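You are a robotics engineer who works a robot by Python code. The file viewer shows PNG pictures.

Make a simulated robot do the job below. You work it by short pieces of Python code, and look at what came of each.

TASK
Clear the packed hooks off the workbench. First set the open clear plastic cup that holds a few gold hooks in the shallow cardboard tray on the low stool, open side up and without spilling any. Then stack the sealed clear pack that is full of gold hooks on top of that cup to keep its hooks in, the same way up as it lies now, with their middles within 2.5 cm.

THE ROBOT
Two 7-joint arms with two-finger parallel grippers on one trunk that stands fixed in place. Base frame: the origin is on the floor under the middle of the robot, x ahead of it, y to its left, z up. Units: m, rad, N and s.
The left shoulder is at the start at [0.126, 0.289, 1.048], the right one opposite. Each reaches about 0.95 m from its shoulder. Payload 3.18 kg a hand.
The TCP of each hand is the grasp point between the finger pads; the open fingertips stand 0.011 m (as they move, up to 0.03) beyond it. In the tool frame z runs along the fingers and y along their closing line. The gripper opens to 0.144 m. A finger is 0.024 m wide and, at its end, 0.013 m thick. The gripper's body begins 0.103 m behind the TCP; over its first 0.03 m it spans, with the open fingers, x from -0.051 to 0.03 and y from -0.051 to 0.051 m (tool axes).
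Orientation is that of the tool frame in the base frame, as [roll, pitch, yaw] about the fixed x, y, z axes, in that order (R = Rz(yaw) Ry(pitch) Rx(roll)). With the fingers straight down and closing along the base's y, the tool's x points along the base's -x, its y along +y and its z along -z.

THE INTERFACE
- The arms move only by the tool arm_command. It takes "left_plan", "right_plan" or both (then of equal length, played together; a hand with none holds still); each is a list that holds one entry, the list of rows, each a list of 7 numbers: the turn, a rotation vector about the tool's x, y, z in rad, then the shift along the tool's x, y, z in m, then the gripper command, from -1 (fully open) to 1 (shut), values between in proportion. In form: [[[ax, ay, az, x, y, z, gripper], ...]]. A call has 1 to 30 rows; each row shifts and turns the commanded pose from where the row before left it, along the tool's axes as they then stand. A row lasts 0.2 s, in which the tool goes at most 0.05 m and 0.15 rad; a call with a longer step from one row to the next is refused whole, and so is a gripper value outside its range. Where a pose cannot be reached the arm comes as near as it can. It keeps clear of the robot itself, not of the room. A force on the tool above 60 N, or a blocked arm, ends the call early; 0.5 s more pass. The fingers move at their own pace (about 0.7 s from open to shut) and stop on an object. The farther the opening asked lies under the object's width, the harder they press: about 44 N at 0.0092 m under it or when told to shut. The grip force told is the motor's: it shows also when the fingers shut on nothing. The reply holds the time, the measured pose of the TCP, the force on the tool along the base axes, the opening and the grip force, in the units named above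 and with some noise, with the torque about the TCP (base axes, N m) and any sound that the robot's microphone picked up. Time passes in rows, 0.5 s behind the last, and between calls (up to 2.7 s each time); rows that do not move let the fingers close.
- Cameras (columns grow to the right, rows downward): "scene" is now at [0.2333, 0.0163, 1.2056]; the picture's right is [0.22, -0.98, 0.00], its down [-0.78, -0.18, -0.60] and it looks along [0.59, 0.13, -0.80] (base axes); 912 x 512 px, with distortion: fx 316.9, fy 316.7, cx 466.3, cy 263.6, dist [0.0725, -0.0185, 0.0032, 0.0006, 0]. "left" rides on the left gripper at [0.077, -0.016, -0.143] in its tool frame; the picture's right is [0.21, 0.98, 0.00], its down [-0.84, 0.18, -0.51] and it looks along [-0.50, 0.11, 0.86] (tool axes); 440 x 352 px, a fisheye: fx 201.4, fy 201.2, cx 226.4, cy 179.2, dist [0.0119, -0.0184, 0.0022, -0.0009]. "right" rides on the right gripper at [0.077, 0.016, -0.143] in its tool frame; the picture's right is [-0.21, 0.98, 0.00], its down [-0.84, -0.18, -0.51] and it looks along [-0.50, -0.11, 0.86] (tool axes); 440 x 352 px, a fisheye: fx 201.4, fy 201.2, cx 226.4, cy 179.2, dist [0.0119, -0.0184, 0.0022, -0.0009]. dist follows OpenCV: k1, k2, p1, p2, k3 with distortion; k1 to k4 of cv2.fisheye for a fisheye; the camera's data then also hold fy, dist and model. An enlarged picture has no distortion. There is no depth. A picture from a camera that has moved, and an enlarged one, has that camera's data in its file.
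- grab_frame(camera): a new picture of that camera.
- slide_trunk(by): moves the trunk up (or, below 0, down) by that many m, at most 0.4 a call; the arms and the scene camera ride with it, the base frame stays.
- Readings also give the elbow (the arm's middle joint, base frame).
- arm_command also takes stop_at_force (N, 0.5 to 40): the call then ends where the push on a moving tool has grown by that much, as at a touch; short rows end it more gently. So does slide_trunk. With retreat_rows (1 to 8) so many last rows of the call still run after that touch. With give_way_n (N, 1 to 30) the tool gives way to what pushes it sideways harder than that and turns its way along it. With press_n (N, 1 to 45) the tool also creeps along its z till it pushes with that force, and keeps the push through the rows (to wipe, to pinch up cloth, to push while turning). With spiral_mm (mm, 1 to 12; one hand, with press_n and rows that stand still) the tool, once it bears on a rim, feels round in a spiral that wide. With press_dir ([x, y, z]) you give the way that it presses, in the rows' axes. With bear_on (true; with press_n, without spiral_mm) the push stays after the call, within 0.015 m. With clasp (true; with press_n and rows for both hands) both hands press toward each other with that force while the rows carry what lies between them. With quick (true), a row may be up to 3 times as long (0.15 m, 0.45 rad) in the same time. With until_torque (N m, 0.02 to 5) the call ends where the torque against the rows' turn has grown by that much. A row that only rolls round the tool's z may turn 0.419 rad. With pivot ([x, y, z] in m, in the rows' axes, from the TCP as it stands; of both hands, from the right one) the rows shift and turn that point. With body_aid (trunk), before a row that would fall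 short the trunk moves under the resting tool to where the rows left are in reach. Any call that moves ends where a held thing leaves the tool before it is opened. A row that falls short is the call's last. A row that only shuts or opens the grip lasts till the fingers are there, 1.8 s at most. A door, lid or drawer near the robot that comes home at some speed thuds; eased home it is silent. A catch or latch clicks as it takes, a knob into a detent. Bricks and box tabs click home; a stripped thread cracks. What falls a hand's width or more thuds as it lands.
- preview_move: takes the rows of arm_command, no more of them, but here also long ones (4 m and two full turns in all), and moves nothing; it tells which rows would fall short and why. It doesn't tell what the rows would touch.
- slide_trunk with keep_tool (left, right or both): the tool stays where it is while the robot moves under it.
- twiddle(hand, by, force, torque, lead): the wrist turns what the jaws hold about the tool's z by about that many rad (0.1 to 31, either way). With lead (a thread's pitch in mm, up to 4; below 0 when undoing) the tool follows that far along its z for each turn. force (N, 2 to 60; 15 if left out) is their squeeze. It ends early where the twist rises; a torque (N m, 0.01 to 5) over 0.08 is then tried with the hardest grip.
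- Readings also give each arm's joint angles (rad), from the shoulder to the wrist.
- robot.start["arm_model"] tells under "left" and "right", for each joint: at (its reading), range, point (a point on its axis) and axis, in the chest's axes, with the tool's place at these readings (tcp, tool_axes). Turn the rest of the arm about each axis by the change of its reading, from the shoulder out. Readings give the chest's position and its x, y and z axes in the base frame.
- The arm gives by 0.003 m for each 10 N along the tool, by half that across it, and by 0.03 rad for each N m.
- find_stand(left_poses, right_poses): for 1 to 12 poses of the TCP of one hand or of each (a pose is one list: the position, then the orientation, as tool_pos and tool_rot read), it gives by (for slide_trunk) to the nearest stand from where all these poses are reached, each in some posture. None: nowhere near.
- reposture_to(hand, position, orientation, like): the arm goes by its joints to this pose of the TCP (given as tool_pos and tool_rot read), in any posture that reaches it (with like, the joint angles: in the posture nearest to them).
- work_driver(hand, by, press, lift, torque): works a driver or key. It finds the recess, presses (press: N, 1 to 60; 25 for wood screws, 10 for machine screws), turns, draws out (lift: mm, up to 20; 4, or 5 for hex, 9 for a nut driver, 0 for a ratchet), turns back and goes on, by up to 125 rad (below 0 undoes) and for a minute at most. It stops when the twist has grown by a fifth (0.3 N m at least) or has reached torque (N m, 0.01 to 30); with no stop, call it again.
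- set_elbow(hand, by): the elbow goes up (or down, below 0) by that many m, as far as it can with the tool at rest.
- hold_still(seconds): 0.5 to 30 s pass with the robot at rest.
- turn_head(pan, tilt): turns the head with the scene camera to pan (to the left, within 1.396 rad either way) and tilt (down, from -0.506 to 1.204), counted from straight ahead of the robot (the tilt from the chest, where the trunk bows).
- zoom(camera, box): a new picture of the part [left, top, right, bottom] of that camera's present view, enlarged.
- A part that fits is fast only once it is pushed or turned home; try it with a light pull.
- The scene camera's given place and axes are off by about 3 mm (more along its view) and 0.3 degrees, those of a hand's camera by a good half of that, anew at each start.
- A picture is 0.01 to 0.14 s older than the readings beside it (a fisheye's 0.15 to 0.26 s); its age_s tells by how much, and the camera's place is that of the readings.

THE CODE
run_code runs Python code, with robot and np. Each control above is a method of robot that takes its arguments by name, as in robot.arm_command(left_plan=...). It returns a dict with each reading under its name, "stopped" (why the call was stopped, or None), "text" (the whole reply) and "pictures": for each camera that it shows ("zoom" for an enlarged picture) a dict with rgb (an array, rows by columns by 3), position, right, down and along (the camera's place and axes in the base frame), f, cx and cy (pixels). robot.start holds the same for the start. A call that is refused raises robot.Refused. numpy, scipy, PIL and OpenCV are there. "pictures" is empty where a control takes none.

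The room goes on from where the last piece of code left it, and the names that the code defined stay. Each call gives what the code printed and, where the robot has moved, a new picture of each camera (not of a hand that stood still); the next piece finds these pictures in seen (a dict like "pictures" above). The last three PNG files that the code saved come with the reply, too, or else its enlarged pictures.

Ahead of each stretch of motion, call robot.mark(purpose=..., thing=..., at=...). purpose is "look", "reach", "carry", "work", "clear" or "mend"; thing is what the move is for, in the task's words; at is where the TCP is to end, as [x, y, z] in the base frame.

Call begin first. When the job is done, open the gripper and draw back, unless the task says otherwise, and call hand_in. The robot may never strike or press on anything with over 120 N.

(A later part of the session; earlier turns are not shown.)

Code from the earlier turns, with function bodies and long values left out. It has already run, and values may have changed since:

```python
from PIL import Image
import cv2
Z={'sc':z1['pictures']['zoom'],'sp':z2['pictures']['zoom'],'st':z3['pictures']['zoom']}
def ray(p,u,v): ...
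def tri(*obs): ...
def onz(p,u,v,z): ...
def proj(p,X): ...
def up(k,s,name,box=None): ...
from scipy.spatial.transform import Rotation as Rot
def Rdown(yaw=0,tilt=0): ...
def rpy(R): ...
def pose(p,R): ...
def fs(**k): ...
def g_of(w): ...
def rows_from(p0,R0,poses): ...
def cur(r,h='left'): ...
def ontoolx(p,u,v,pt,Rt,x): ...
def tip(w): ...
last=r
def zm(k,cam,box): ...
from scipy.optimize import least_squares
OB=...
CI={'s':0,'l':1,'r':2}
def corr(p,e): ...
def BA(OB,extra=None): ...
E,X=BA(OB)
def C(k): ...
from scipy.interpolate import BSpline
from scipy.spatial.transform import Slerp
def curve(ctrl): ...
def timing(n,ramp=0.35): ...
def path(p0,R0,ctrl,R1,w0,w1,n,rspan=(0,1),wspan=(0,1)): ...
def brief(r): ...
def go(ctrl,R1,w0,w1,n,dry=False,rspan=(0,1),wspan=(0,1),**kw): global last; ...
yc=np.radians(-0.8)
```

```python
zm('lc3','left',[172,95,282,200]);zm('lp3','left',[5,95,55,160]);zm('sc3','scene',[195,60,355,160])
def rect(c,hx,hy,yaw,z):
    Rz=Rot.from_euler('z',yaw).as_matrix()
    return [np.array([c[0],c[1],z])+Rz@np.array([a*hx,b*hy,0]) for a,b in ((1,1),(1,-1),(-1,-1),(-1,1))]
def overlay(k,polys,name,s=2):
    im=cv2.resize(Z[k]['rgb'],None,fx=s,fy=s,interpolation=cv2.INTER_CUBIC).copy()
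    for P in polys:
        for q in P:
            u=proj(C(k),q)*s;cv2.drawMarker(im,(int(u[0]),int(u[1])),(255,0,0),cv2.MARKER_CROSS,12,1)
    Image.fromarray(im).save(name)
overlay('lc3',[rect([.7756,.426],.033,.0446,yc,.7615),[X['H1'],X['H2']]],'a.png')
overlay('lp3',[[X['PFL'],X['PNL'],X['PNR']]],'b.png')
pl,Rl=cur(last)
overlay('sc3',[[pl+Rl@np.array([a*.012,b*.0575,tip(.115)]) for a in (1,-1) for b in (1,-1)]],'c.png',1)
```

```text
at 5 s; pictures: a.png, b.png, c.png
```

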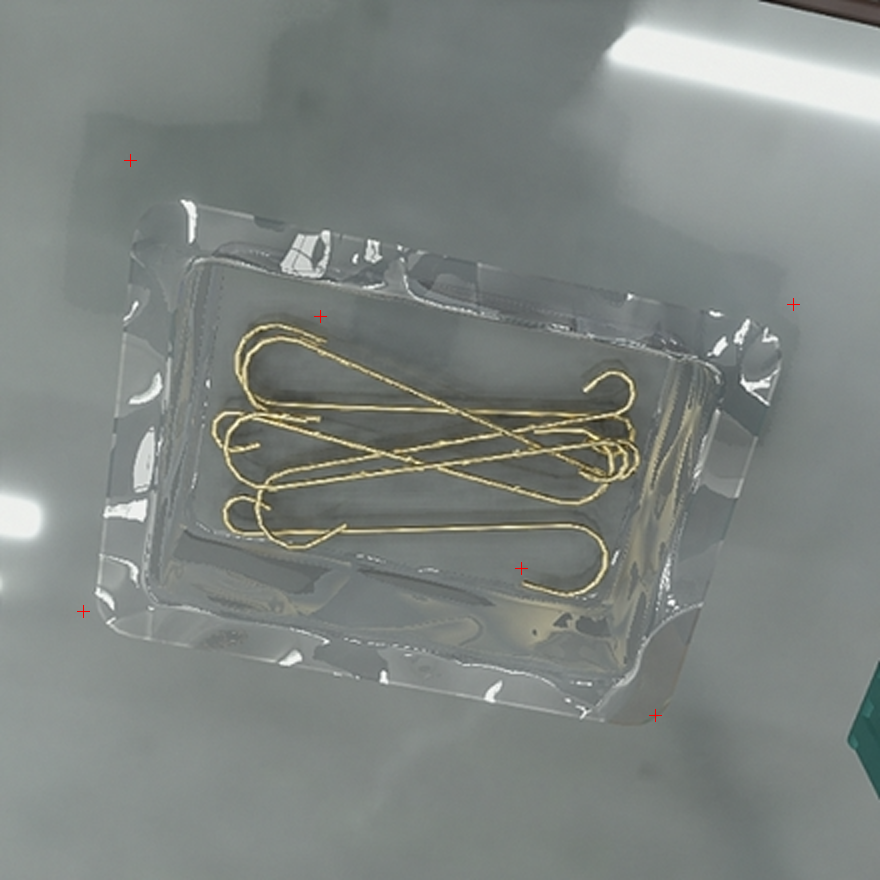

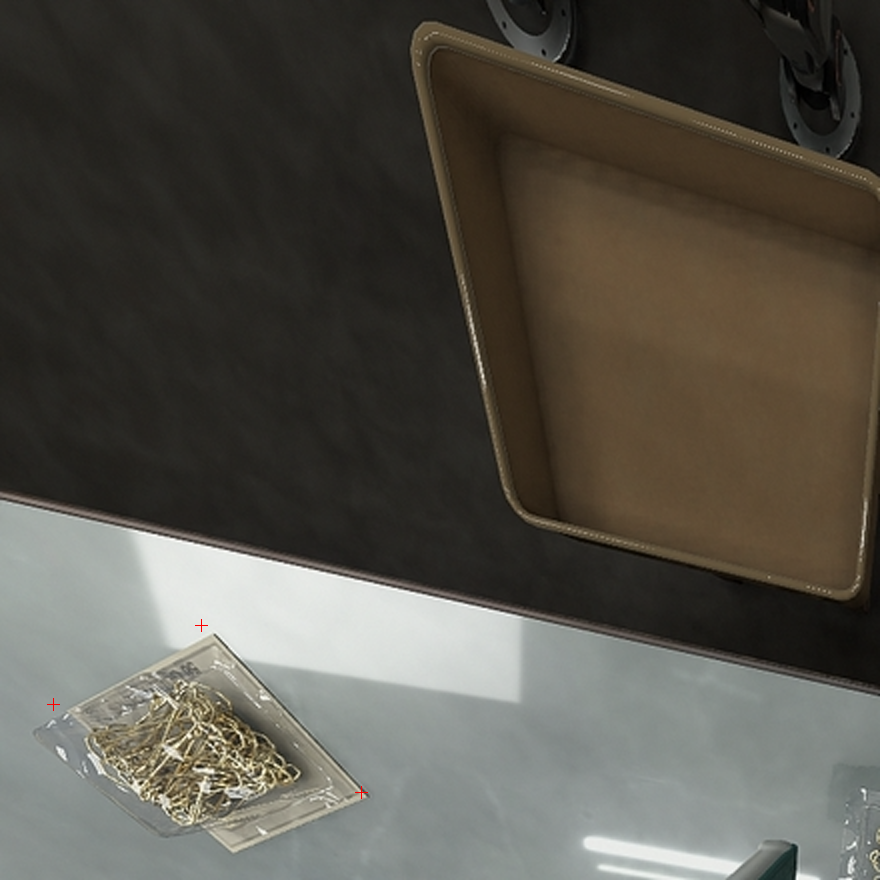

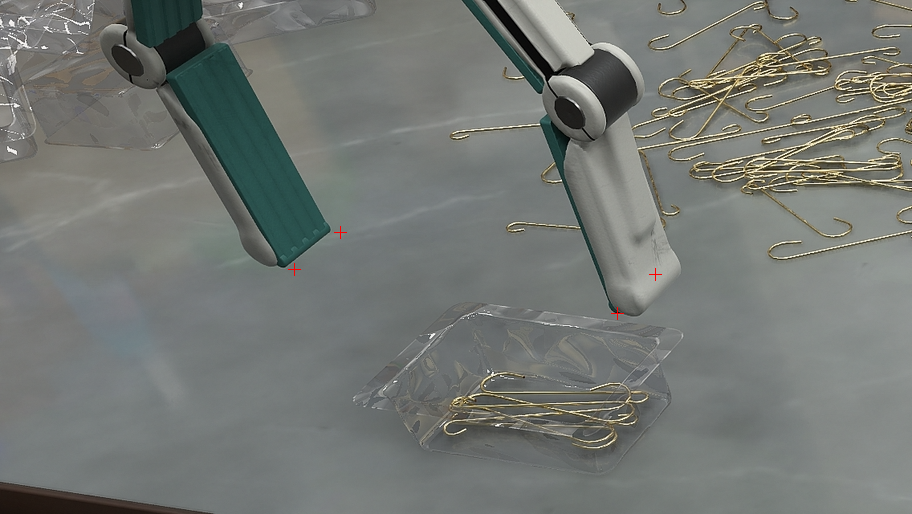

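```python
OB['H1'].append(('lc3',523/2,584/2));OB['H2'].append(('lc3',326/2,341/2))
OB['CFL'].append(('lc3',668/2,731/2));OB['CFR'].append(('lc3',92/2,631/2));OB['CNL'].append(('lc3',792/2,326/2))
OB['PFL'].append(('lp3',369/2,797/2));OB['PNL'].append(('lp3',214/2,634/2))
E,X=BA(OB)
zf=X['CFL'][2]
Q=np.array([onz(C('lc3'),u/2,v/2,zf) for u,v in ((668,731),(92,631),(137,190),(792,326))]);print(Q,Q.mean(0))
print('inner',np.array([onz(C('lc3'),u/2,v/2,zf) for u,v in ((630,684),(143,599),(188,250),(724,360))]))
print('bottom', tri((C('sc2'),252,392),(C('lc'),60+822/3,90+178/3),(C('sc'),322,359)), tri((C('sc2'),620,447),(C('lc'),60+228/3,90+80/3),(C('sc'),587,398)))
```

```text
cost 11.521216367083735 64
[[ 0.0005  0.0015  0.0041 -0.003  -0.0025  0.0041]
 [ 0.0007  0.0004 -0.0014 -0.0026  0.0028 -0.0001]
 [-0.0005  0.0003  0.0002 -0.0008 -0.0004 -0.0025]]
PFL [0.8034 0.1472 0.7364] [0.0019 0.0014 0.002 ]
PNL [0.7418 0.1129 0.7363] [0.0018 0.0014 0.002 ]
PNR [0.7876 0.03   0.7364] [0.002  0.0014 0.0021]
H1 [0.8007 0.4496 0.7401] [0.0018 0.0015 0.0022]
H2 [0.7665 0.4112 0.7401] [0.0017 0.0015 0.0021]
CFL [0.8132 0.4739 0.7592] [0.0019 0.0016 0.0021]
CFR [0.8119 0.3835 0.7592] [0.0018 0.0015 0.0021]
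CNL [0.7465 0.4739 0.7592] [0.0018 0.0016 0.0021]
T1 [0.6383 0.3179 0.379 ] [0.0035 0.0032 0.0074]
T2 [ 0.637  -0.0118  0.3851] [0.0033 0.0022 0.0068]
T3 [ 0.3869 -0.0128  0.3836] [0.002  0.0021 0.0057]
T4 [0.3859 0.3148 0.3792] [0.002  0.0028 0.006 ]
[[0.8128 0.4751 0.7592]
 [0.8125 0.3833 0.7592]
 [0.7458 0.3838 0.7592]
 [0.7462 0.4738 0.7592]] [0.7793 0.429  0.7592]
inner [[0.8056 0.4668 0.7592]
 [0.8055 0.3904 0.7592]
 [0.7522 0.3912 0.7592]
 [0.7527 0.4661 0.7592]]
bottom (array([0.758 , 0.4664, 0.7357]), array([0.0003, 0.0002, 0.0003])) (array([0.7544, 0.3926, 0.7385]), array([0.0004, 0.0002, 0.0003]))
at 5 s; pictures: none, as the robot has not moved
```

```python
def run(ps,**kw):
    global last
    p0,R0=cur(last);rows=rows_from(p0,R0,ps)
    t=robot.preview_move(left_plan=[rows])['text'];print(t)
    if 'every row is in reach' not in t: print('NOT RUN');return
    last=robot.arm_command(left_plan=[rows],**kw);brief(last)
yc=np.radians(-0.3);Rc=Rdown(yc);G=np.array([0.779,0.429,0.7695])
robot.mark(purpose='reach',thing='open clear plastic cup',at=list(map(float,G)))
p0,R0=cur(last)
ps=path(p0,R0,[G+[0,0,0.025],G],Rc,0.115,0.105,5)+[(G,Rc,0.097),(G,Rc,0.092),(G,Rc,0.088)]
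run(ps)
zm('lc4','left',[150,100,310,240]);zm('sc4','scene',[225,90,355,165])
```

```text
every row is in reach
clock: 7.0
left_tool_pos: [0.7805, 0.428, 0.7704]
left_tool_rot: [3.141, 0.003, 3.133]
left_ft_force: [0.5, -0.6, 0.1]
left_mean force: [-0.07, 0.01, -0.11]
left_ft_torque: [0.02, 0.03, 0.01]
left_width: 0.0885
left_gripper_force: 1.7
left_joint angles: [2.402, 0.806, -1.447, 1.208, 2.316, -2.175, 1.159]
left_elbow: [0.4633, 0.5289, 0.9598]
left joints allow a turn about the tool's z of: [4.538, -2.269]
chest position: [0.1753, -0.0001, 0.953] | stopped None
at 7 s; pictures: scene, left, 051_zoom.png, 052_zoom.png
```

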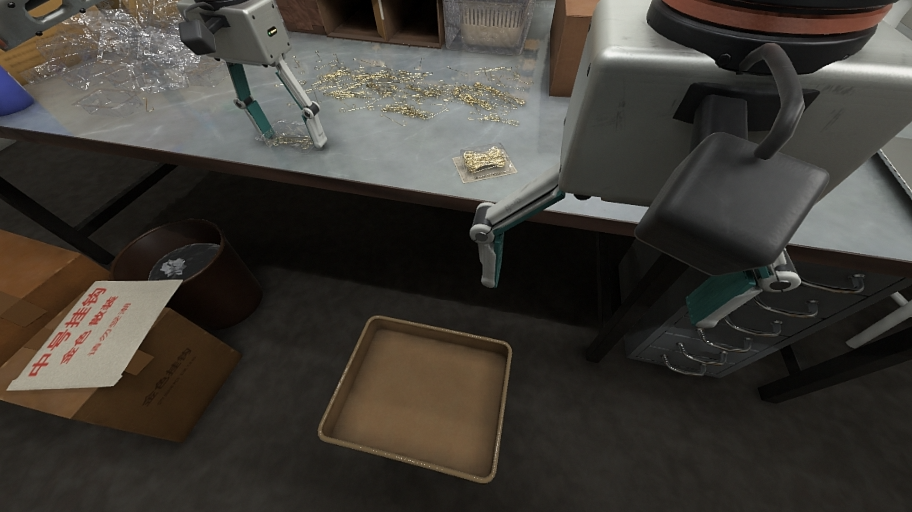

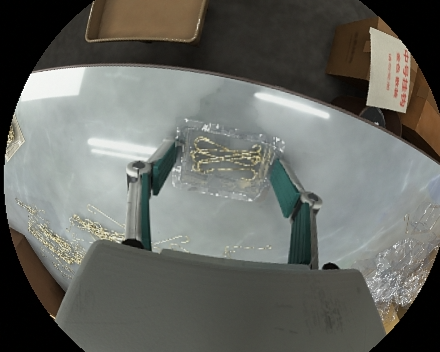

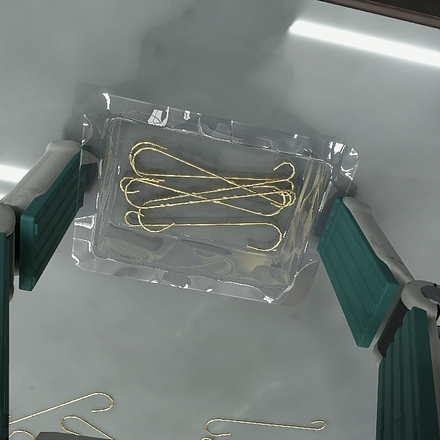

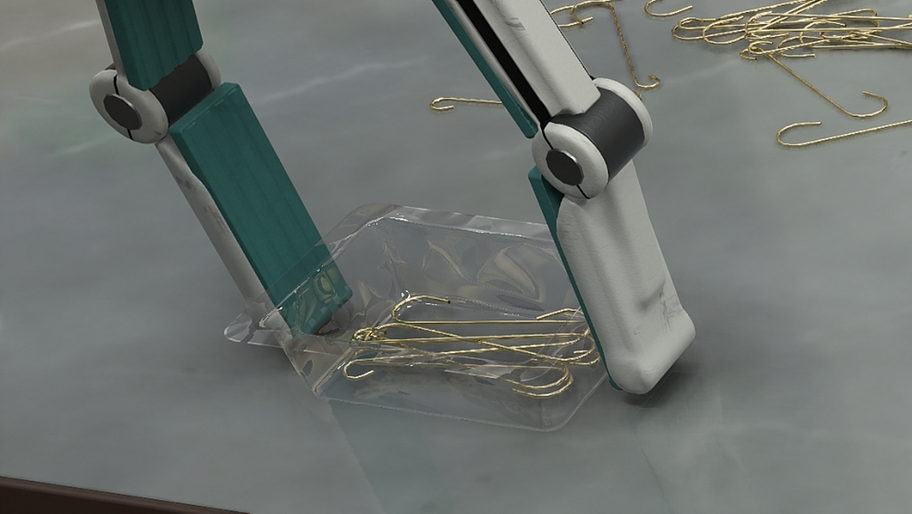

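```python
print(proj(C('sc4'),X['H1']),proj(C('lc4'),X['H1']),proj(C('lc4'),X['H2']))
Gc,RGc=cur(last)
robot.mark(purpose='carry',thing='open clear plastic cup',at=[0.51,0.17,0.37])
p0,R0=cur(last)
WC=0.0848
ps=[(p0,R0,WC),(p0,R0,WC)]+path(p0,R0,[p0+[0,0,0.025],p0+[-0.008,0,0.04]],Rc,WC,WC,4)
run(ps)
zm('lc5','left',[150,100,310,240]);zm('sc5','scene',[215,65,345,140])
```

```text
[455.0118 301.3108] [247.5867 247.5112] [168.7636 150.9671]
every row is in reach
clock: 9.1
left_tool_pos: [0.774, 0.4284, 0.8083]
left_tool_rot: [-3.138, -0.003, -3.14]
left_ft_force: [-0.5, 0.1, -0.3]
left_ft_torque: [0.0, -0.02, 0.0]
left_width: 0.0858
left_gripper_force: 4.3
left_joint angles: [2.484, 0.806, -1.475, 1.204, 2.416, -2.262, 1.225]
left_elbow: [0.4601, 0.5322, 0.9844]
left joints allow a turn about the tool's z of: [4.538, -2.094]
chest position: [0.1753, -0.0001, 0.953] | stopped None
at 9 s; pictures: scene, left, 056_zoom.png, 057_zoom.png
```

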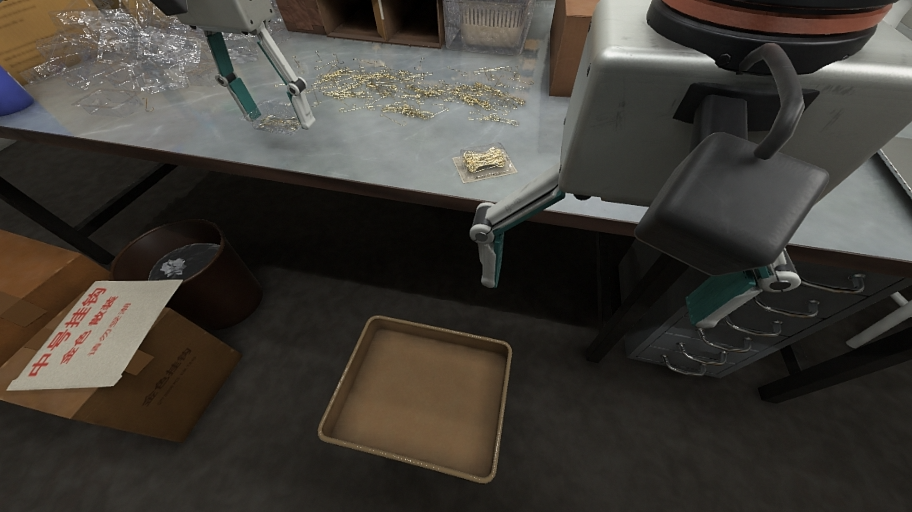

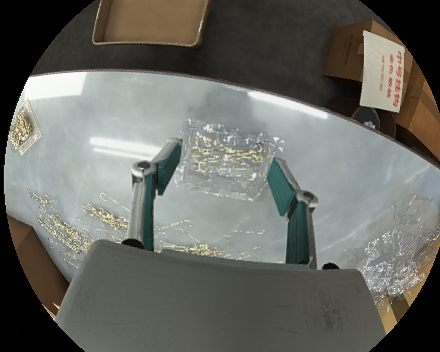

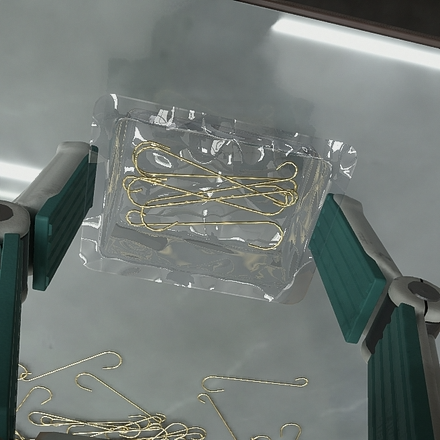

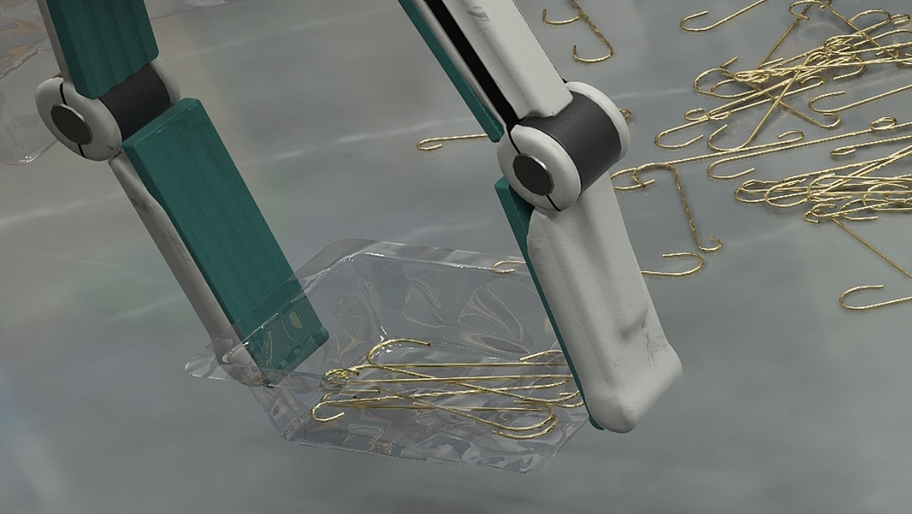

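```python
zm('lc5b','left',[168,105,292,215])
up('lc4',3,'a.png',(50,70,390,330));up('lc5',3,'b.png',(50,70,390,330))
for k in ('lc4','lc5'): print(Z[k]['f'],Z[k]['cx'],Z[k]['cy'],Z[k]['age_s'])
# tray floor estimate
print(tri((C('st2'),349,68),(C('st'),333,97),(C('rt'),308,331)))
print(tri((C('lt'),146,131),(C('lp3'),497/2,137/2)))
go([[0.66,0.41,0.82],[0.53,0.34,0.78],[0.51,0.2,0.60],[0.51,0.17,0.50],[0.51,0.17,0.44]],Rc,WC,WC,24,dry=True)
```

```text
495.9 208.6 247.4 0.225
495.9 208.6 247.4 0.239
(array([0.6405, 0.3197, 0.3122]), array([0.0005, 0.0002, 0.0003]))
(array([ 0.3899, -0.0147,  0.3124]), array([0.0006, 0.0006]))
max step 0.03499320638803288 0.00046287154004461
every row is in reach
[0.7708 0.4279 0.8086] 0.0848
[0.7613 0.4262 0.8095] 0.0848
[0.7459 0.4233 0.8106] 0.0848
[0.7251 0.4188 0.8115] 0.0848
[0.6999 0.4124 0.8114] 0.0848
[0.6714 0.4034 0.8094] 0.0848
[0.6413 0.3915 0.8045] 0.0848
[0.6117 0.3764 0.7955] 0.0848
[0.585  0.3584 0.7819] 0.0848
[0.5628 0.3382 0.7639] 0.0848
[0.5458 0.3168 0.7422] 0.0848
[0.5335 0.2951 0.7177] 0.0848
[0.5249 0.2737 0.6914] 0.0848
[0.5192 0.2532 0.6636] 0.0848
[0.5156 0.2337 0.6348] 0.0848
[0.5133 0.2157 0.6048] 0.0848
[0.5118 0.2    0.5742] 0.0848
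[0.5108 0.1876 0.5439] 0.0848
[0.5103 0.1789 0.5153] 0.0848
[0.5101 0.1738 0.4898] 0.0848
[0.51   0.1712 0.4687] 0.0848
[0.51   0.1702 0.4529] 0.0848
[0.51   0.17   0.4433] 0.0848
[0.51 0.17 0.44] 0.0848
at 9 s; pictures: scene, a.png, b.png
```

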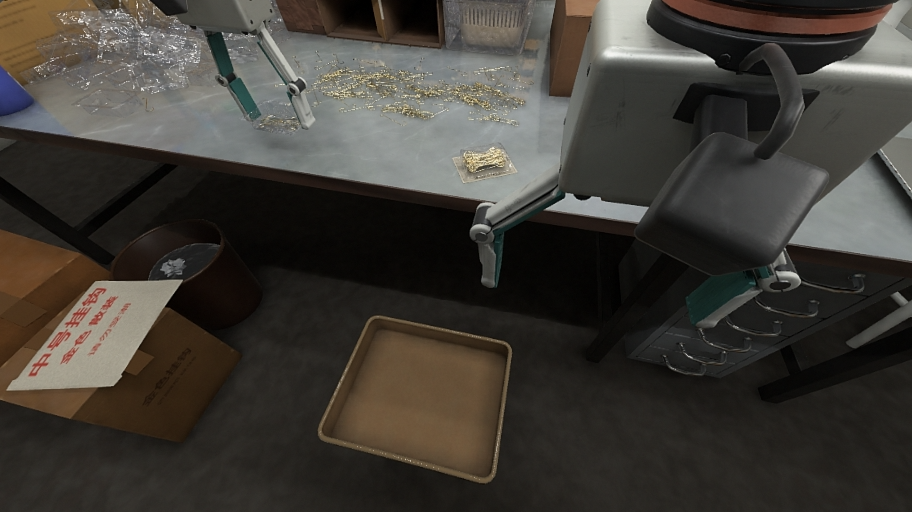

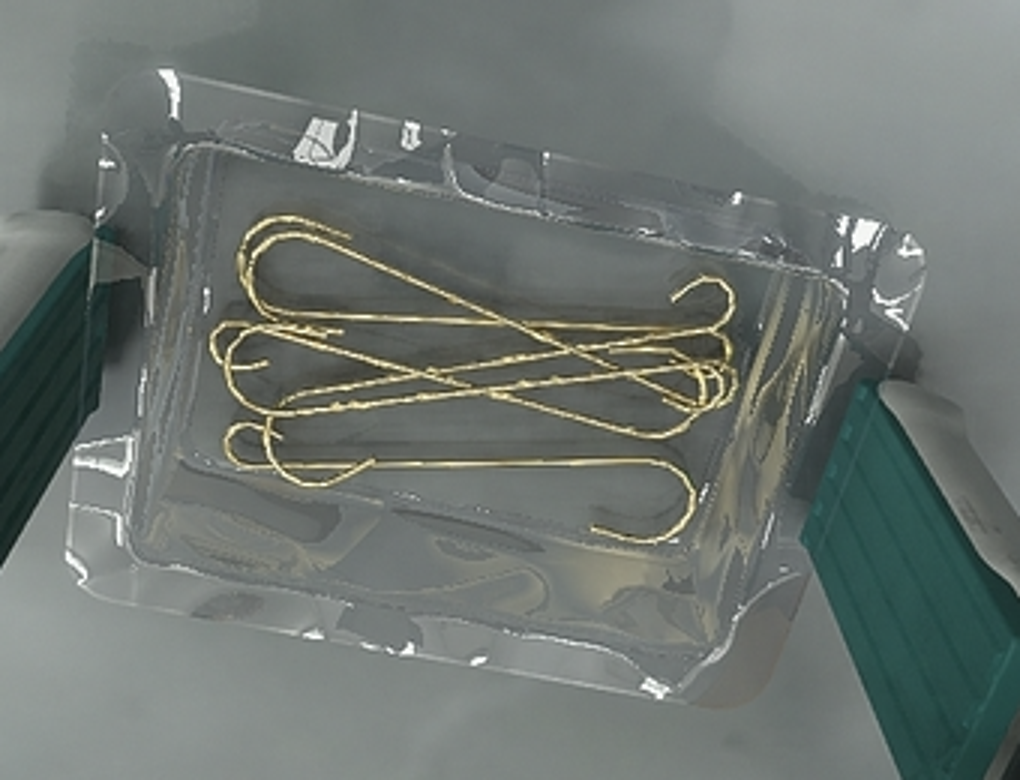

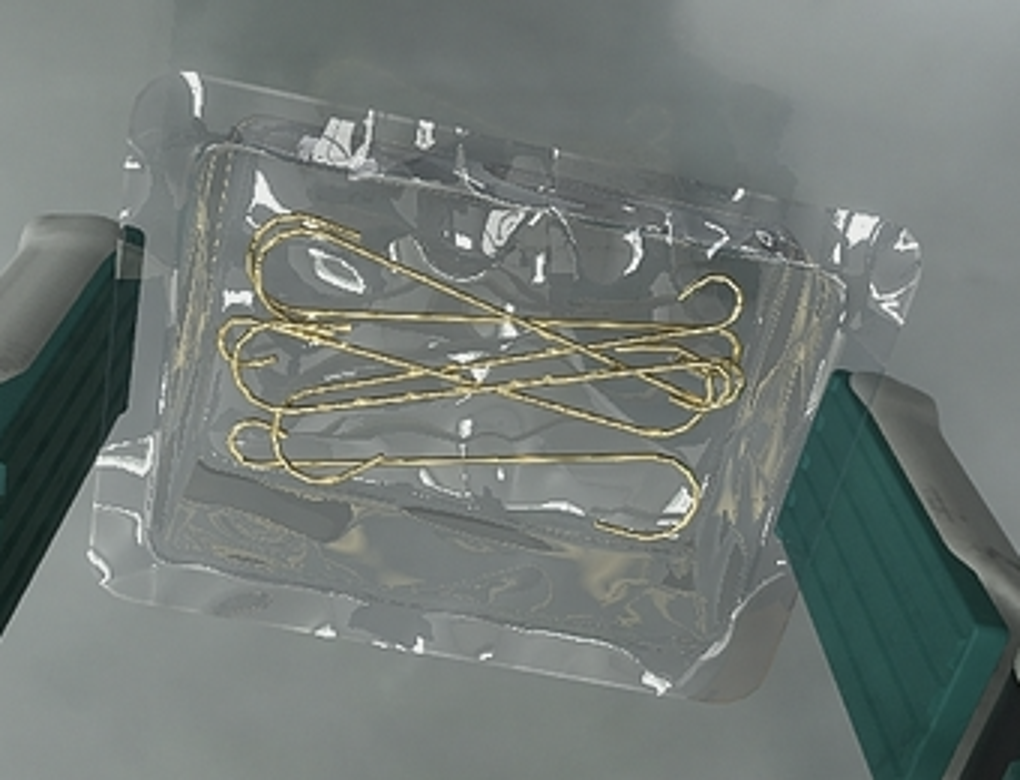

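```python
robot.mark(purpose='carry',thing='open clear plastic cup',at=[0.51,0.17,0.347])
go([[0.66,0.41,0.82],[0.53,0.34,0.78],[0.51,0.2,0.60],[0.51,0.17,0.49],[0.51,0.17,0.395]],Rc,WC,WC,25)
zm('lc6','left',[150,100,310,240]);zm('sc6','scene',[360,360,480,430])
```

```text
max step 0.03594007461193085 0.0004443566784428258
every row is in reach
clock: 14.5
left_tool_pos: [0.5059, 0.1719, 0.395]
left_tool_rot: [3.142, -0.001, 3.138]
left_ft_force: [-0.2, -0.1, -0.4]
left_ft_torque: [0.03, -0.03, 0.01]
left_width: 0.0858
left_gripper_force: 3.8
left_joint angles: [1.726, 0.646, -1.74, 1.939, 1.347, -1.531, 1.88]
left_elbow: [0.4391, 0.4836, 0.7562]
left joints allow a turn about the tool's z of: [5.061, -1.047]
chest position: [0.1755, -0.0001, 0.9527] | stopped None
at 14 s; pictures: scene, left, 064_zoom.png, 065_zoom.png
```

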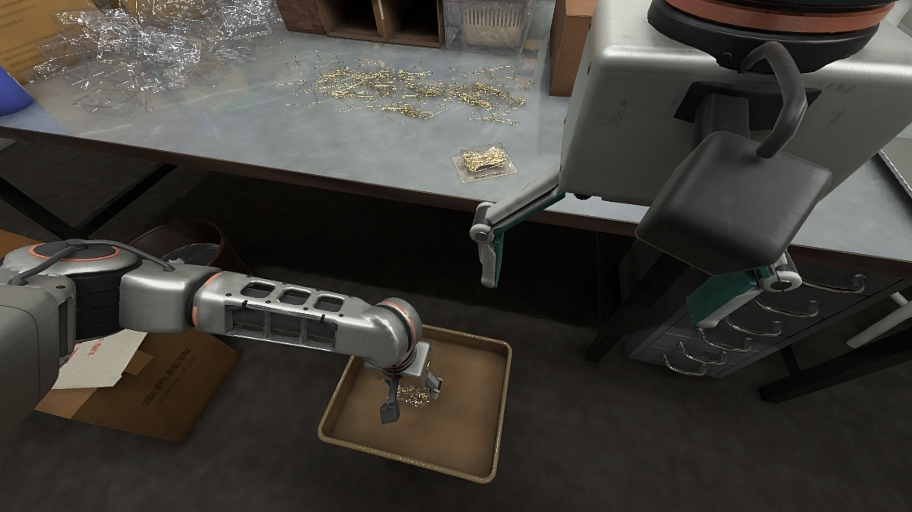

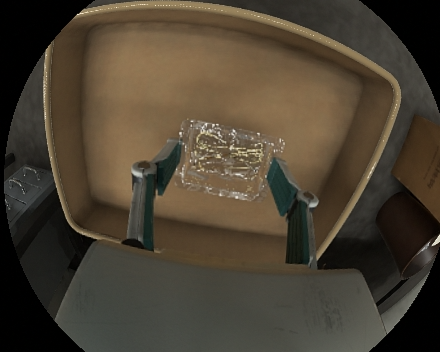

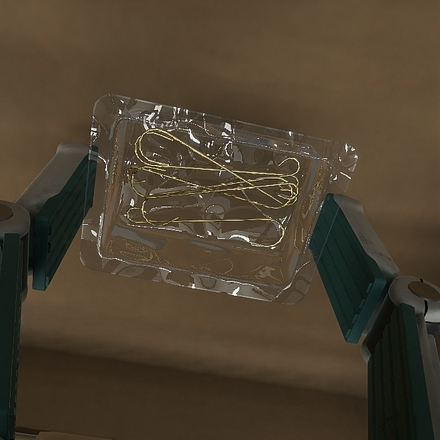

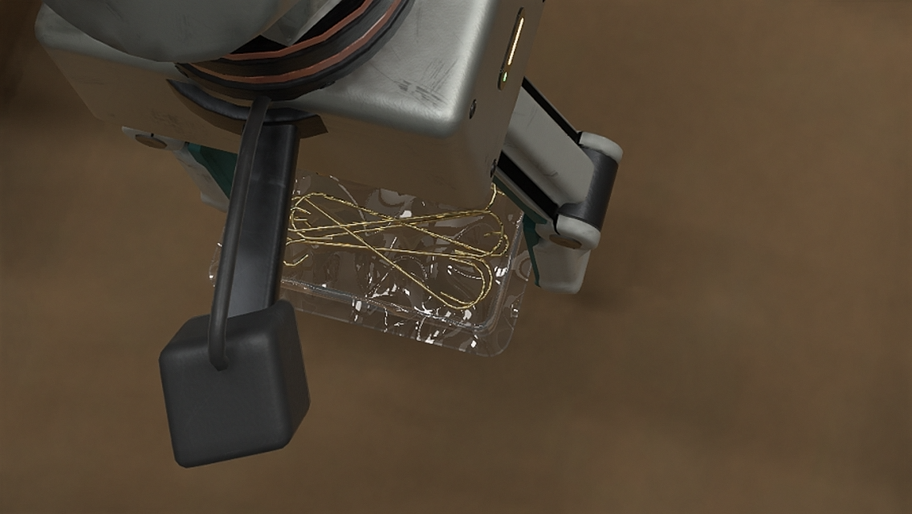

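```python
zm('lt6a','left',[325,50,405,120]);zm('lt6b','left',[45,0,125,70]);zm('lt6c','left',[55,170,135,245])
for k,n in (('lt6a','a.png'),('lt6b','b.png'),('lt6c','c.png')):
    im=Z[k]['rgb'].astype(float);im=np.clip(im*1.7,0,255).astype(np.uint8);Image.fromarray(im).save(n)
for zz in (0.31,0.32,0.33,0.34):
    print(zz,proj(C('lt6a'),onz(C('rt'),317,108,zz)),proj(C('lt6b'),onz(C('lp3'),497/2,137/2,zz)),proj(C('lt6c'),onz(C('lt'),161,332,zz)))
```

```text
0.31 [132.0835 264.1542] [321.2512 284.2618] [277.4516 162.2074]
0.32 [139.649  261.7201] [320.916  291.6477] [273.8702 172.3611]
0.33 [147.985  259.0381] [320.5554 299.5927] [270.0301 183.2485]
0.34 [157.2155 256.0683] [320.1665 308.1627] [265.9021 194.9521]
at 14 s; pictures: a.png, b.png, c.png
```

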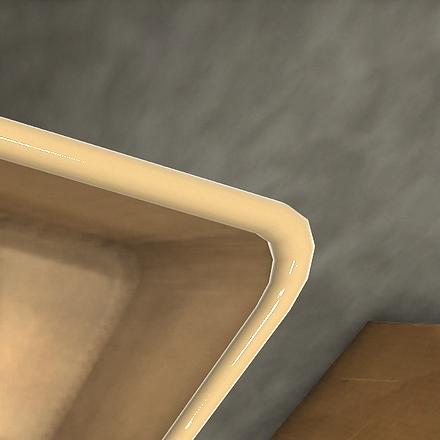

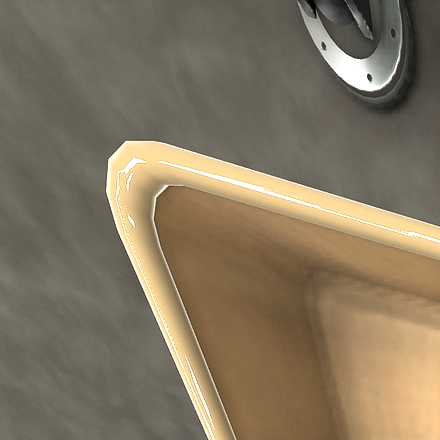

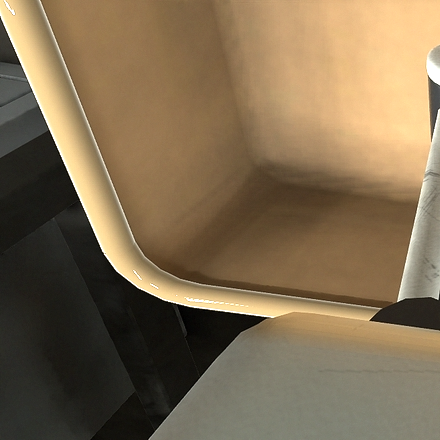

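```python
robot.mark(purpose='carry',thing='open clear plastic cup',at=[0.506,0.172,0.348])
p0,R0=cur(last)
dz=np.cumsum([0.005]*5+[0.003]*3+[0.0016]*15)
run([(p0-[0,0,d],Rc,WC) for d in dz],stop_at_force=1.5)
zm('lc7','left',[150,100,310,240]);zm('sc7','scene',[360,360,480,430])
```

```text
every row is in reach
clock: 17.7
left_tool_pos: [0.5071, 0.1695, 0.355]
left_tool_rot: [3.139, 0.005, 3.133]
left_ft_force: [0.0, 0.1, 0.3]
left_ft_torque: [0.0, 0.0, -0.01]
left_width: 0.0858
left_gripper_force: 4.2
left_joint angles: [1.66, 0.611, -1.742, 1.84, 1.265, -1.461, 1.822]
left_elbow: [0.434, 0.4734, 0.7376]
left joints allow a turn about the tool's z of: [5.061, -1.222]
chest position: [0.1755, -0.0001, 0.9527]
stopped in row 14 (left hand): the force on the tool changed by as much as was asked; the commanded pose now lies on the row's line, as far along as the tool got | stopped stopped in row 14 (left hand): the force on the tool changed by as much as was asked; the commanded pose now lies on the row's line, as far along as the tool got
at 18 s; pictures: scene, left, 072_zoom.png, 073_zoom.png
```

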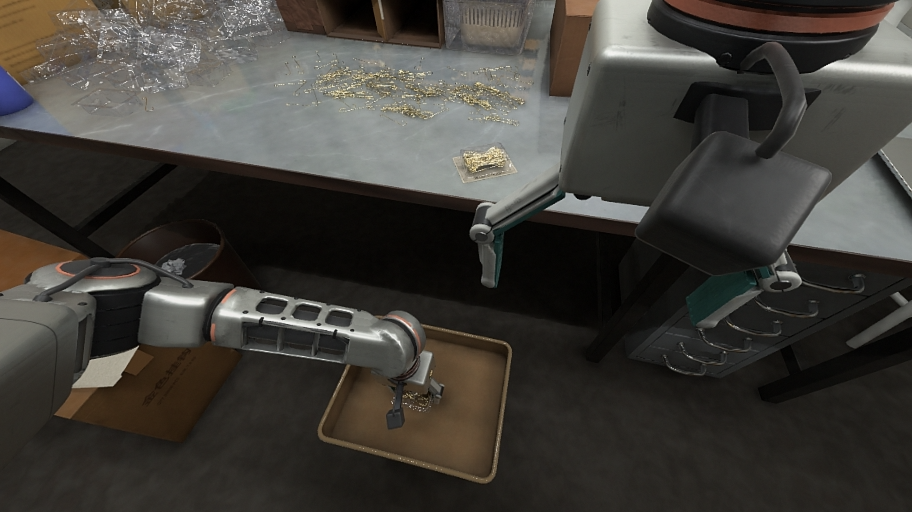

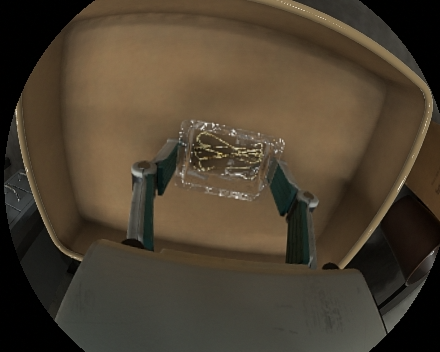

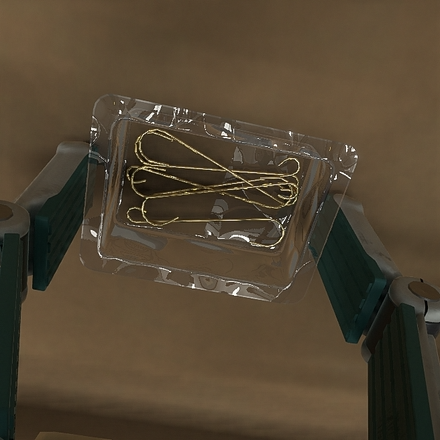

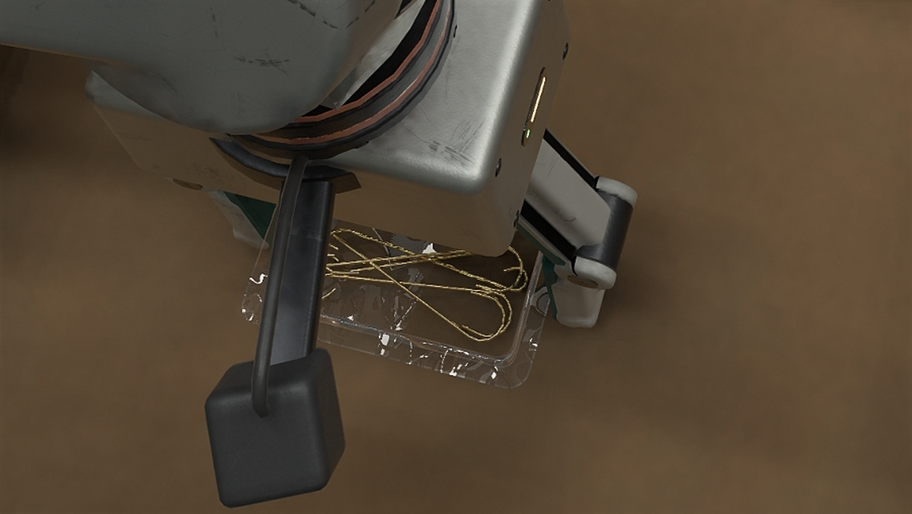

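```python
Pc,RPc=cur(last)
robot.mark(purpose='clear',thing='open clear plastic cup',at=[0.507,0.17,0.41])
p0,R0=cur(last)
run([(p0,R0,0.094),(p0,R0,0.106)]+path(p0,R0,[p0+[0,0,0.055]],R0,0.106,0.106,4))
zm('lc8','left',[172,90,282,195]);zm('sc8','scene',[360,360,480,430])
overlay('lc8',[rect([.5056,.1697],.033,.0455,yc,.3436)],'a.png')
```

```text
every row is in reach
clock: 19.6
left_tool_pos: [0.5085, 0.1704, 0.4106]
left_tool_rot: [3.139, 0.005, 3.133]
left_ft_force: [0.8, 0.3, 0.3]
left_ft_torque: [-0.01, -0.02, 0.04]
left_width: 0.1065
left_gripper_force: 0.1
left_joint angles: [1.74, 0.654, -1.719, 1.976, 1.377, -1.576, 1.902]
left_elbow: [0.4419, 0.4886, 0.7617]
left joints allow a turn about the tool's z of: [5.061, -1.047]
chest position: [0.1755, -0.0001, 0.9527] | stopped None
at 20 s; pictures: scene, left, a.png
```

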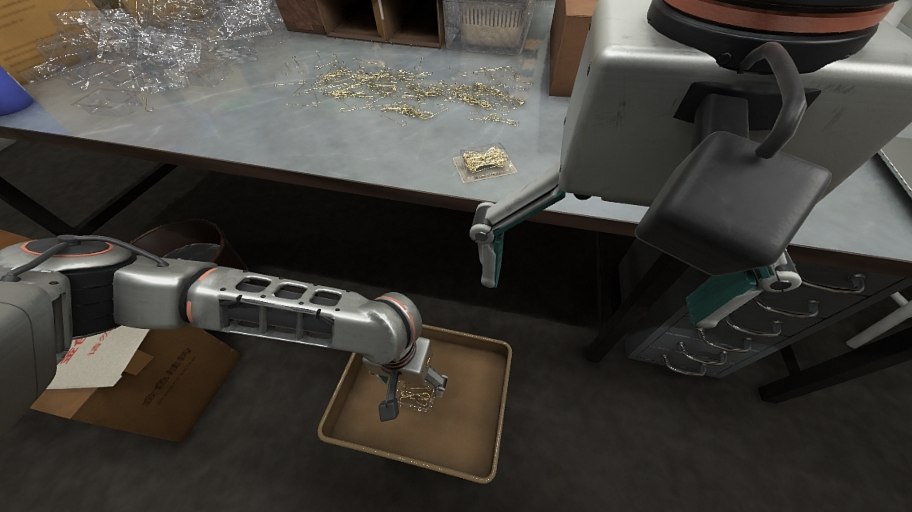

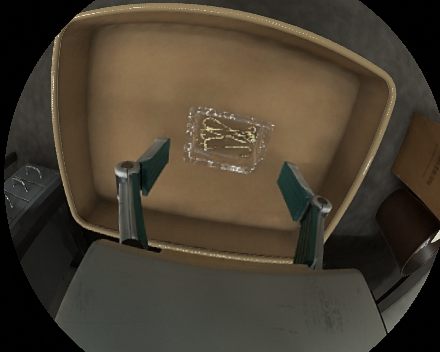

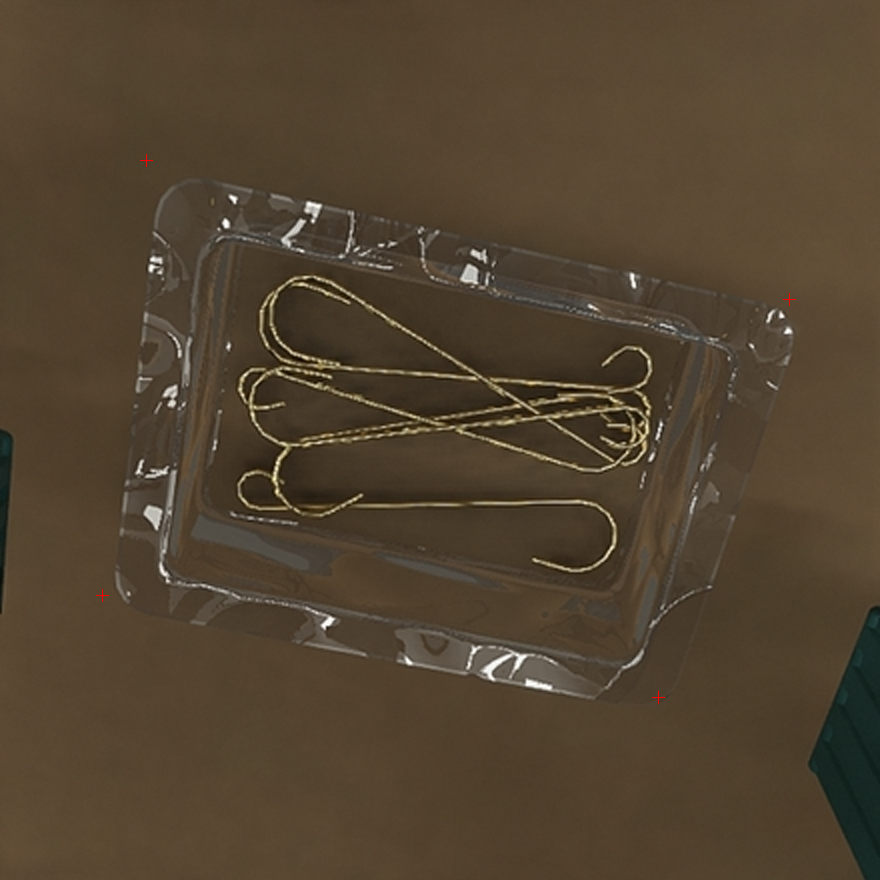

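```python
Q=np.array([onz(C('lc8'),u/2,v/2,.3436) for u,v in ((672,712),(111,608),(160,171),(803,303))]);print(Q,Q.mean(0))
CUP=Q.mean(0);d=(Q[0]-Q[1])+(Q[3]-Q[2]);ycup=np.arctan2(-d[0],d[1]);print(np.degrees(ycup))
PK=(X['PFL']+X['PNR'])/2;yp=np.radians(29.0);Rp=Rdown(yp);print(PK)
robot.mark(purpose='reach',thing='sealed clear pack',at=[float(PK[0]),float(PK[1]),0.769])
ctrl=[[0.51,0.19,0.58],[0.53,0.22,0.80],[0.62,0.18,0.86],[0.77,0.10,0.85],[PK[0],PK[1],0.81]]
go(ctrl,Rp,0.106,0.106,22,dry=True,rspan=(0.2,0.95))
```

```text
[[0.541  0.218  0.3436]
 [0.5403 0.1256 0.3436]
 [0.4734 0.1262 0.3436]
 [0.4729 0.2173 0.3436]] [0.5069 0.1718 0.3436]
-0.07612318697194369
[0.7955 0.0886 0.7364]
max step 0.04187452110551168 0.04184053018504838
every row is in reach
[0.5085 0.1709 0.4148] 0.106
[0.5087 0.1723 0.4273] 0.106
[0.509  0.1747 0.4476] 0.106
[0.5095 0.1779 0.4748] 0.106
[0.5105 0.1818 0.5077] 0.106
[0.5121 0.1863 0.5451] 0.106
[0.5144 0.191  0.5853] 0.106
[0.5178 0.1957 0.6267] 0.106
[0.5224 0.2    0.6681] 0.106
[0.529  0.2036 0.7093] 0.106
[0.5385 0.2057 0.75  ] 0.106
[0.5534 0.2046 0.789 ] 0.106
[0.5779 0.197  0.8218] 0.106
[0.6117 0.182  0.8406] 0.106
[0.6484 0.1637 0.8483] 0.106
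[0.6844 0.1451 0.8504] 0.106
[0.7178 0.1278 0.8484] 0.106
[0.7467 0.1128 0.8423] 0.106
[0.7696 0.1011 0.833 ] 0.106
[0.7851 0.0935 0.8222] 0.106
[0.7932 0.0896 0.8134] 0.106
[0.7955 0.0886 0.81  ] 0.106
at 20 s; pictures: scene
```

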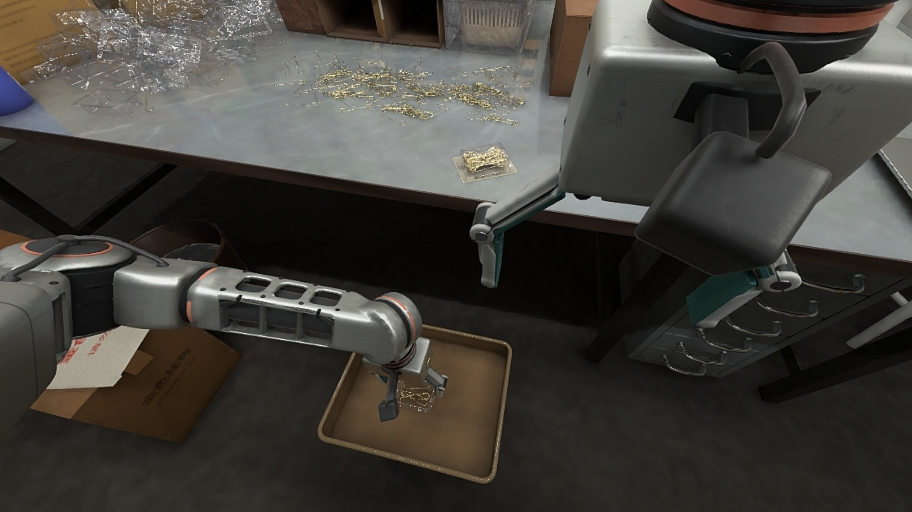

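```python
robot.mark(purpose='reach',thing='sealed clear pack',at=[float(PK[0]),float(PK[1]),0.769])
go(ctrl,Rp,0.106,0.106,22,rspan=(0.2,0.95))
zm('sc9','scene',[380,378,460,424])
zm('lp9','left',[168,92,288,202]);zm('sp9','scene',[420,100,560,190])
overlay('lp9',[rect(PK,.0352,.0474,yp,.7368)],'a.png')
overlay('sc9',[rect(CUP,.0335,.0458,ycup,.3436)],'b.png',1)
overlay('sp9',[rect(PK,.0352,.0474,yp,.7368),rect(PK,.024,.036,yp,.76)],'c.png',1)
```

```text
max step 0.04187452110551168 0.04184053018504838
every row is in reach
clock: 24.6
left_tool_pos: [0.7958, 0.0878, 0.809]
left_tool_rot: [3.138, 0.002, -2.638]
left_ft_force: [-0.2, 0.5, -0.4]
left_ft_torque: [0.03, 0.03, 0.0]
left_width: 0.1065
left_gripper_force: 0.0
left_joint angles: [2.545, 0.148, -1.599, 0.965, 2.452, -2.093, 2.04]
left_elbow: [0.5484, 0.3109, 1.0135]
left joints allow a turn about the tool's z of: [5.411, -1.222]
chest position: [0.1754, 0.0002, 0.9527] | stopped None
at 25 s; pictures: scene, left, a.png, b.png, c.png
```

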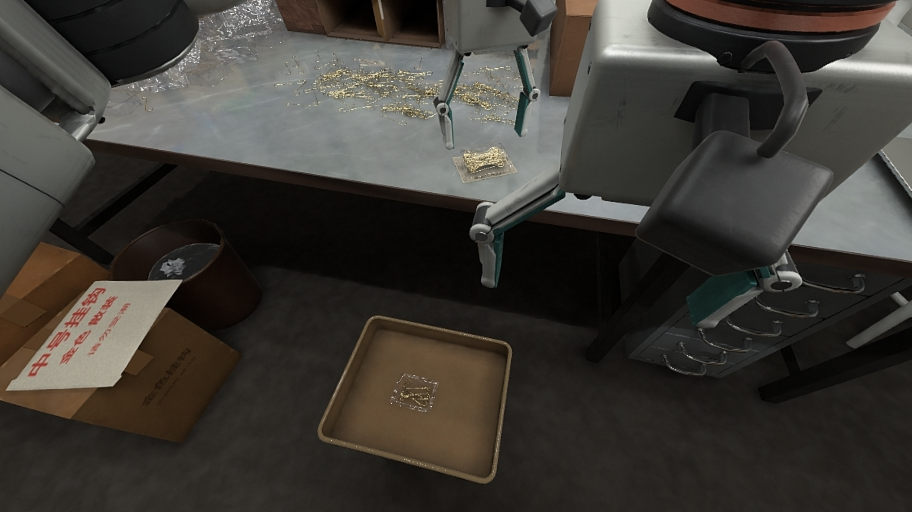

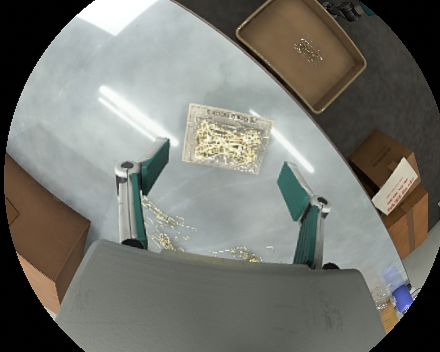

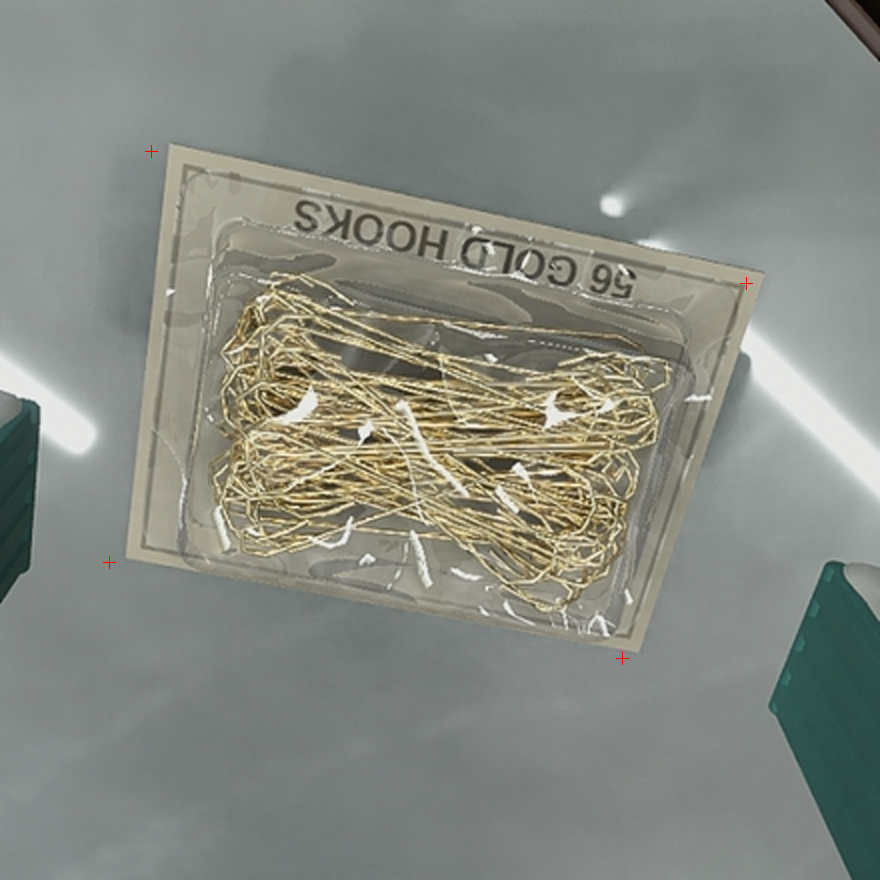

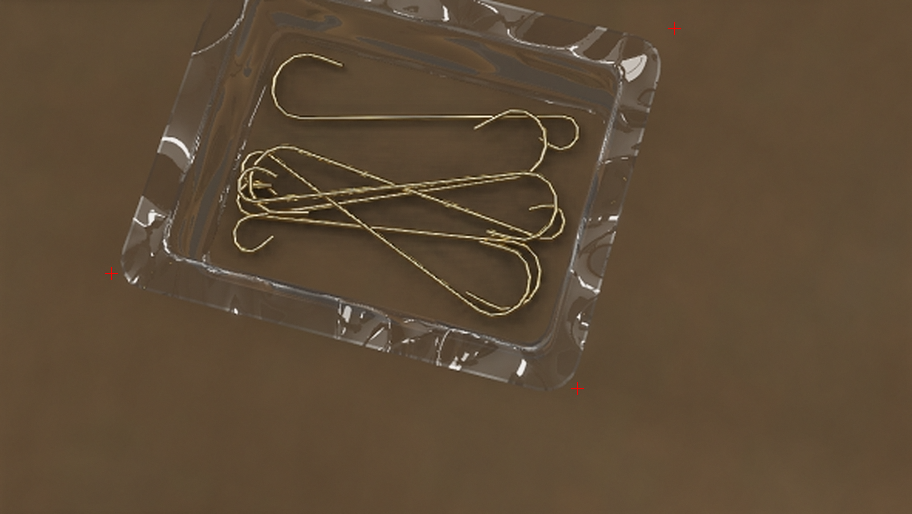

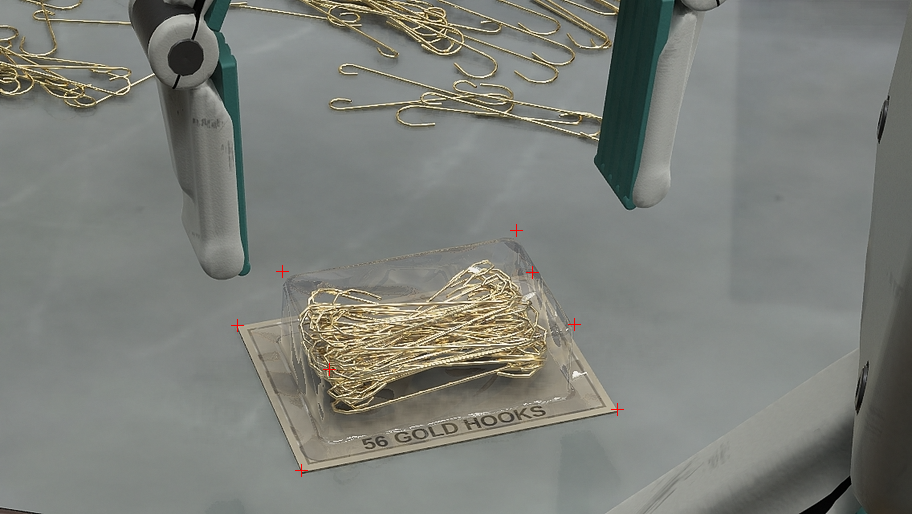

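```python
Q=np.array([onz(C('lp9'),u/2,v/2,.7368) for u,v in ((640,653),(125,557),(169,143),(766,272))]);print(Q,Q.mean(0))
d=(Q[0]-Q[1])+(Q[3]-Q[2]);yp=np.arctan2(-d[0],d[1]);print(np.degrees(yp));Rp=Rdown(yp);PK=Q.mean(0)
G=np.array([PK[0],PK[1],0.7690])
robot.mark(purpose='reach',thing='sealed clear pack',at=list(map(float,G)))
p0,R0=cur(last)
run(path(p0,R0,[G+[0,0,0.025],G],Rp,0.106,0.09,5)+[(G,Rp,0.082),(G,Rp,0.076),(G,Rp,0.071)])
zm('lp10','left',[150,100,310,240]);zm('sp10','scene',[430,125,540,190])
```

```text
[[0.8003 0.1488 0.7368]
 [0.8465 0.0657 0.7368]
 [0.7849 0.0314 0.7368]
 [0.7385 0.114  0.7368]] [0.7926 0.09   0.7368]
29.17097345783947
every row is in reach
clock: 27.0
left_tool_pos: [0.7908, 0.0912, 0.7709]
left_tool_rot: [-3.137, 0.0, -2.63]
left_ft_force: [0.6, 0.1, 2.7]
left_mean force: [0.32, -0.07, 1.62]
left_ft_torque: [0.08, 0.03, -0.01]
left_width: 0.0742
left_gripper_force: 12.7
left_joint angles: [2.485, 0.185, -1.6, 1.04, 2.368, -2.012, 2.039]
left_elbow: [0.55, 0.3239, 0.9939]
left joints allow a turn about the tool's z of: [5.411, -1.396]
chest position: [0.1751, 0.0002, 0.9529] | stopped None
at 27 s; pictures: scene, left, 090_zoom.png, 091_zoom.png
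```

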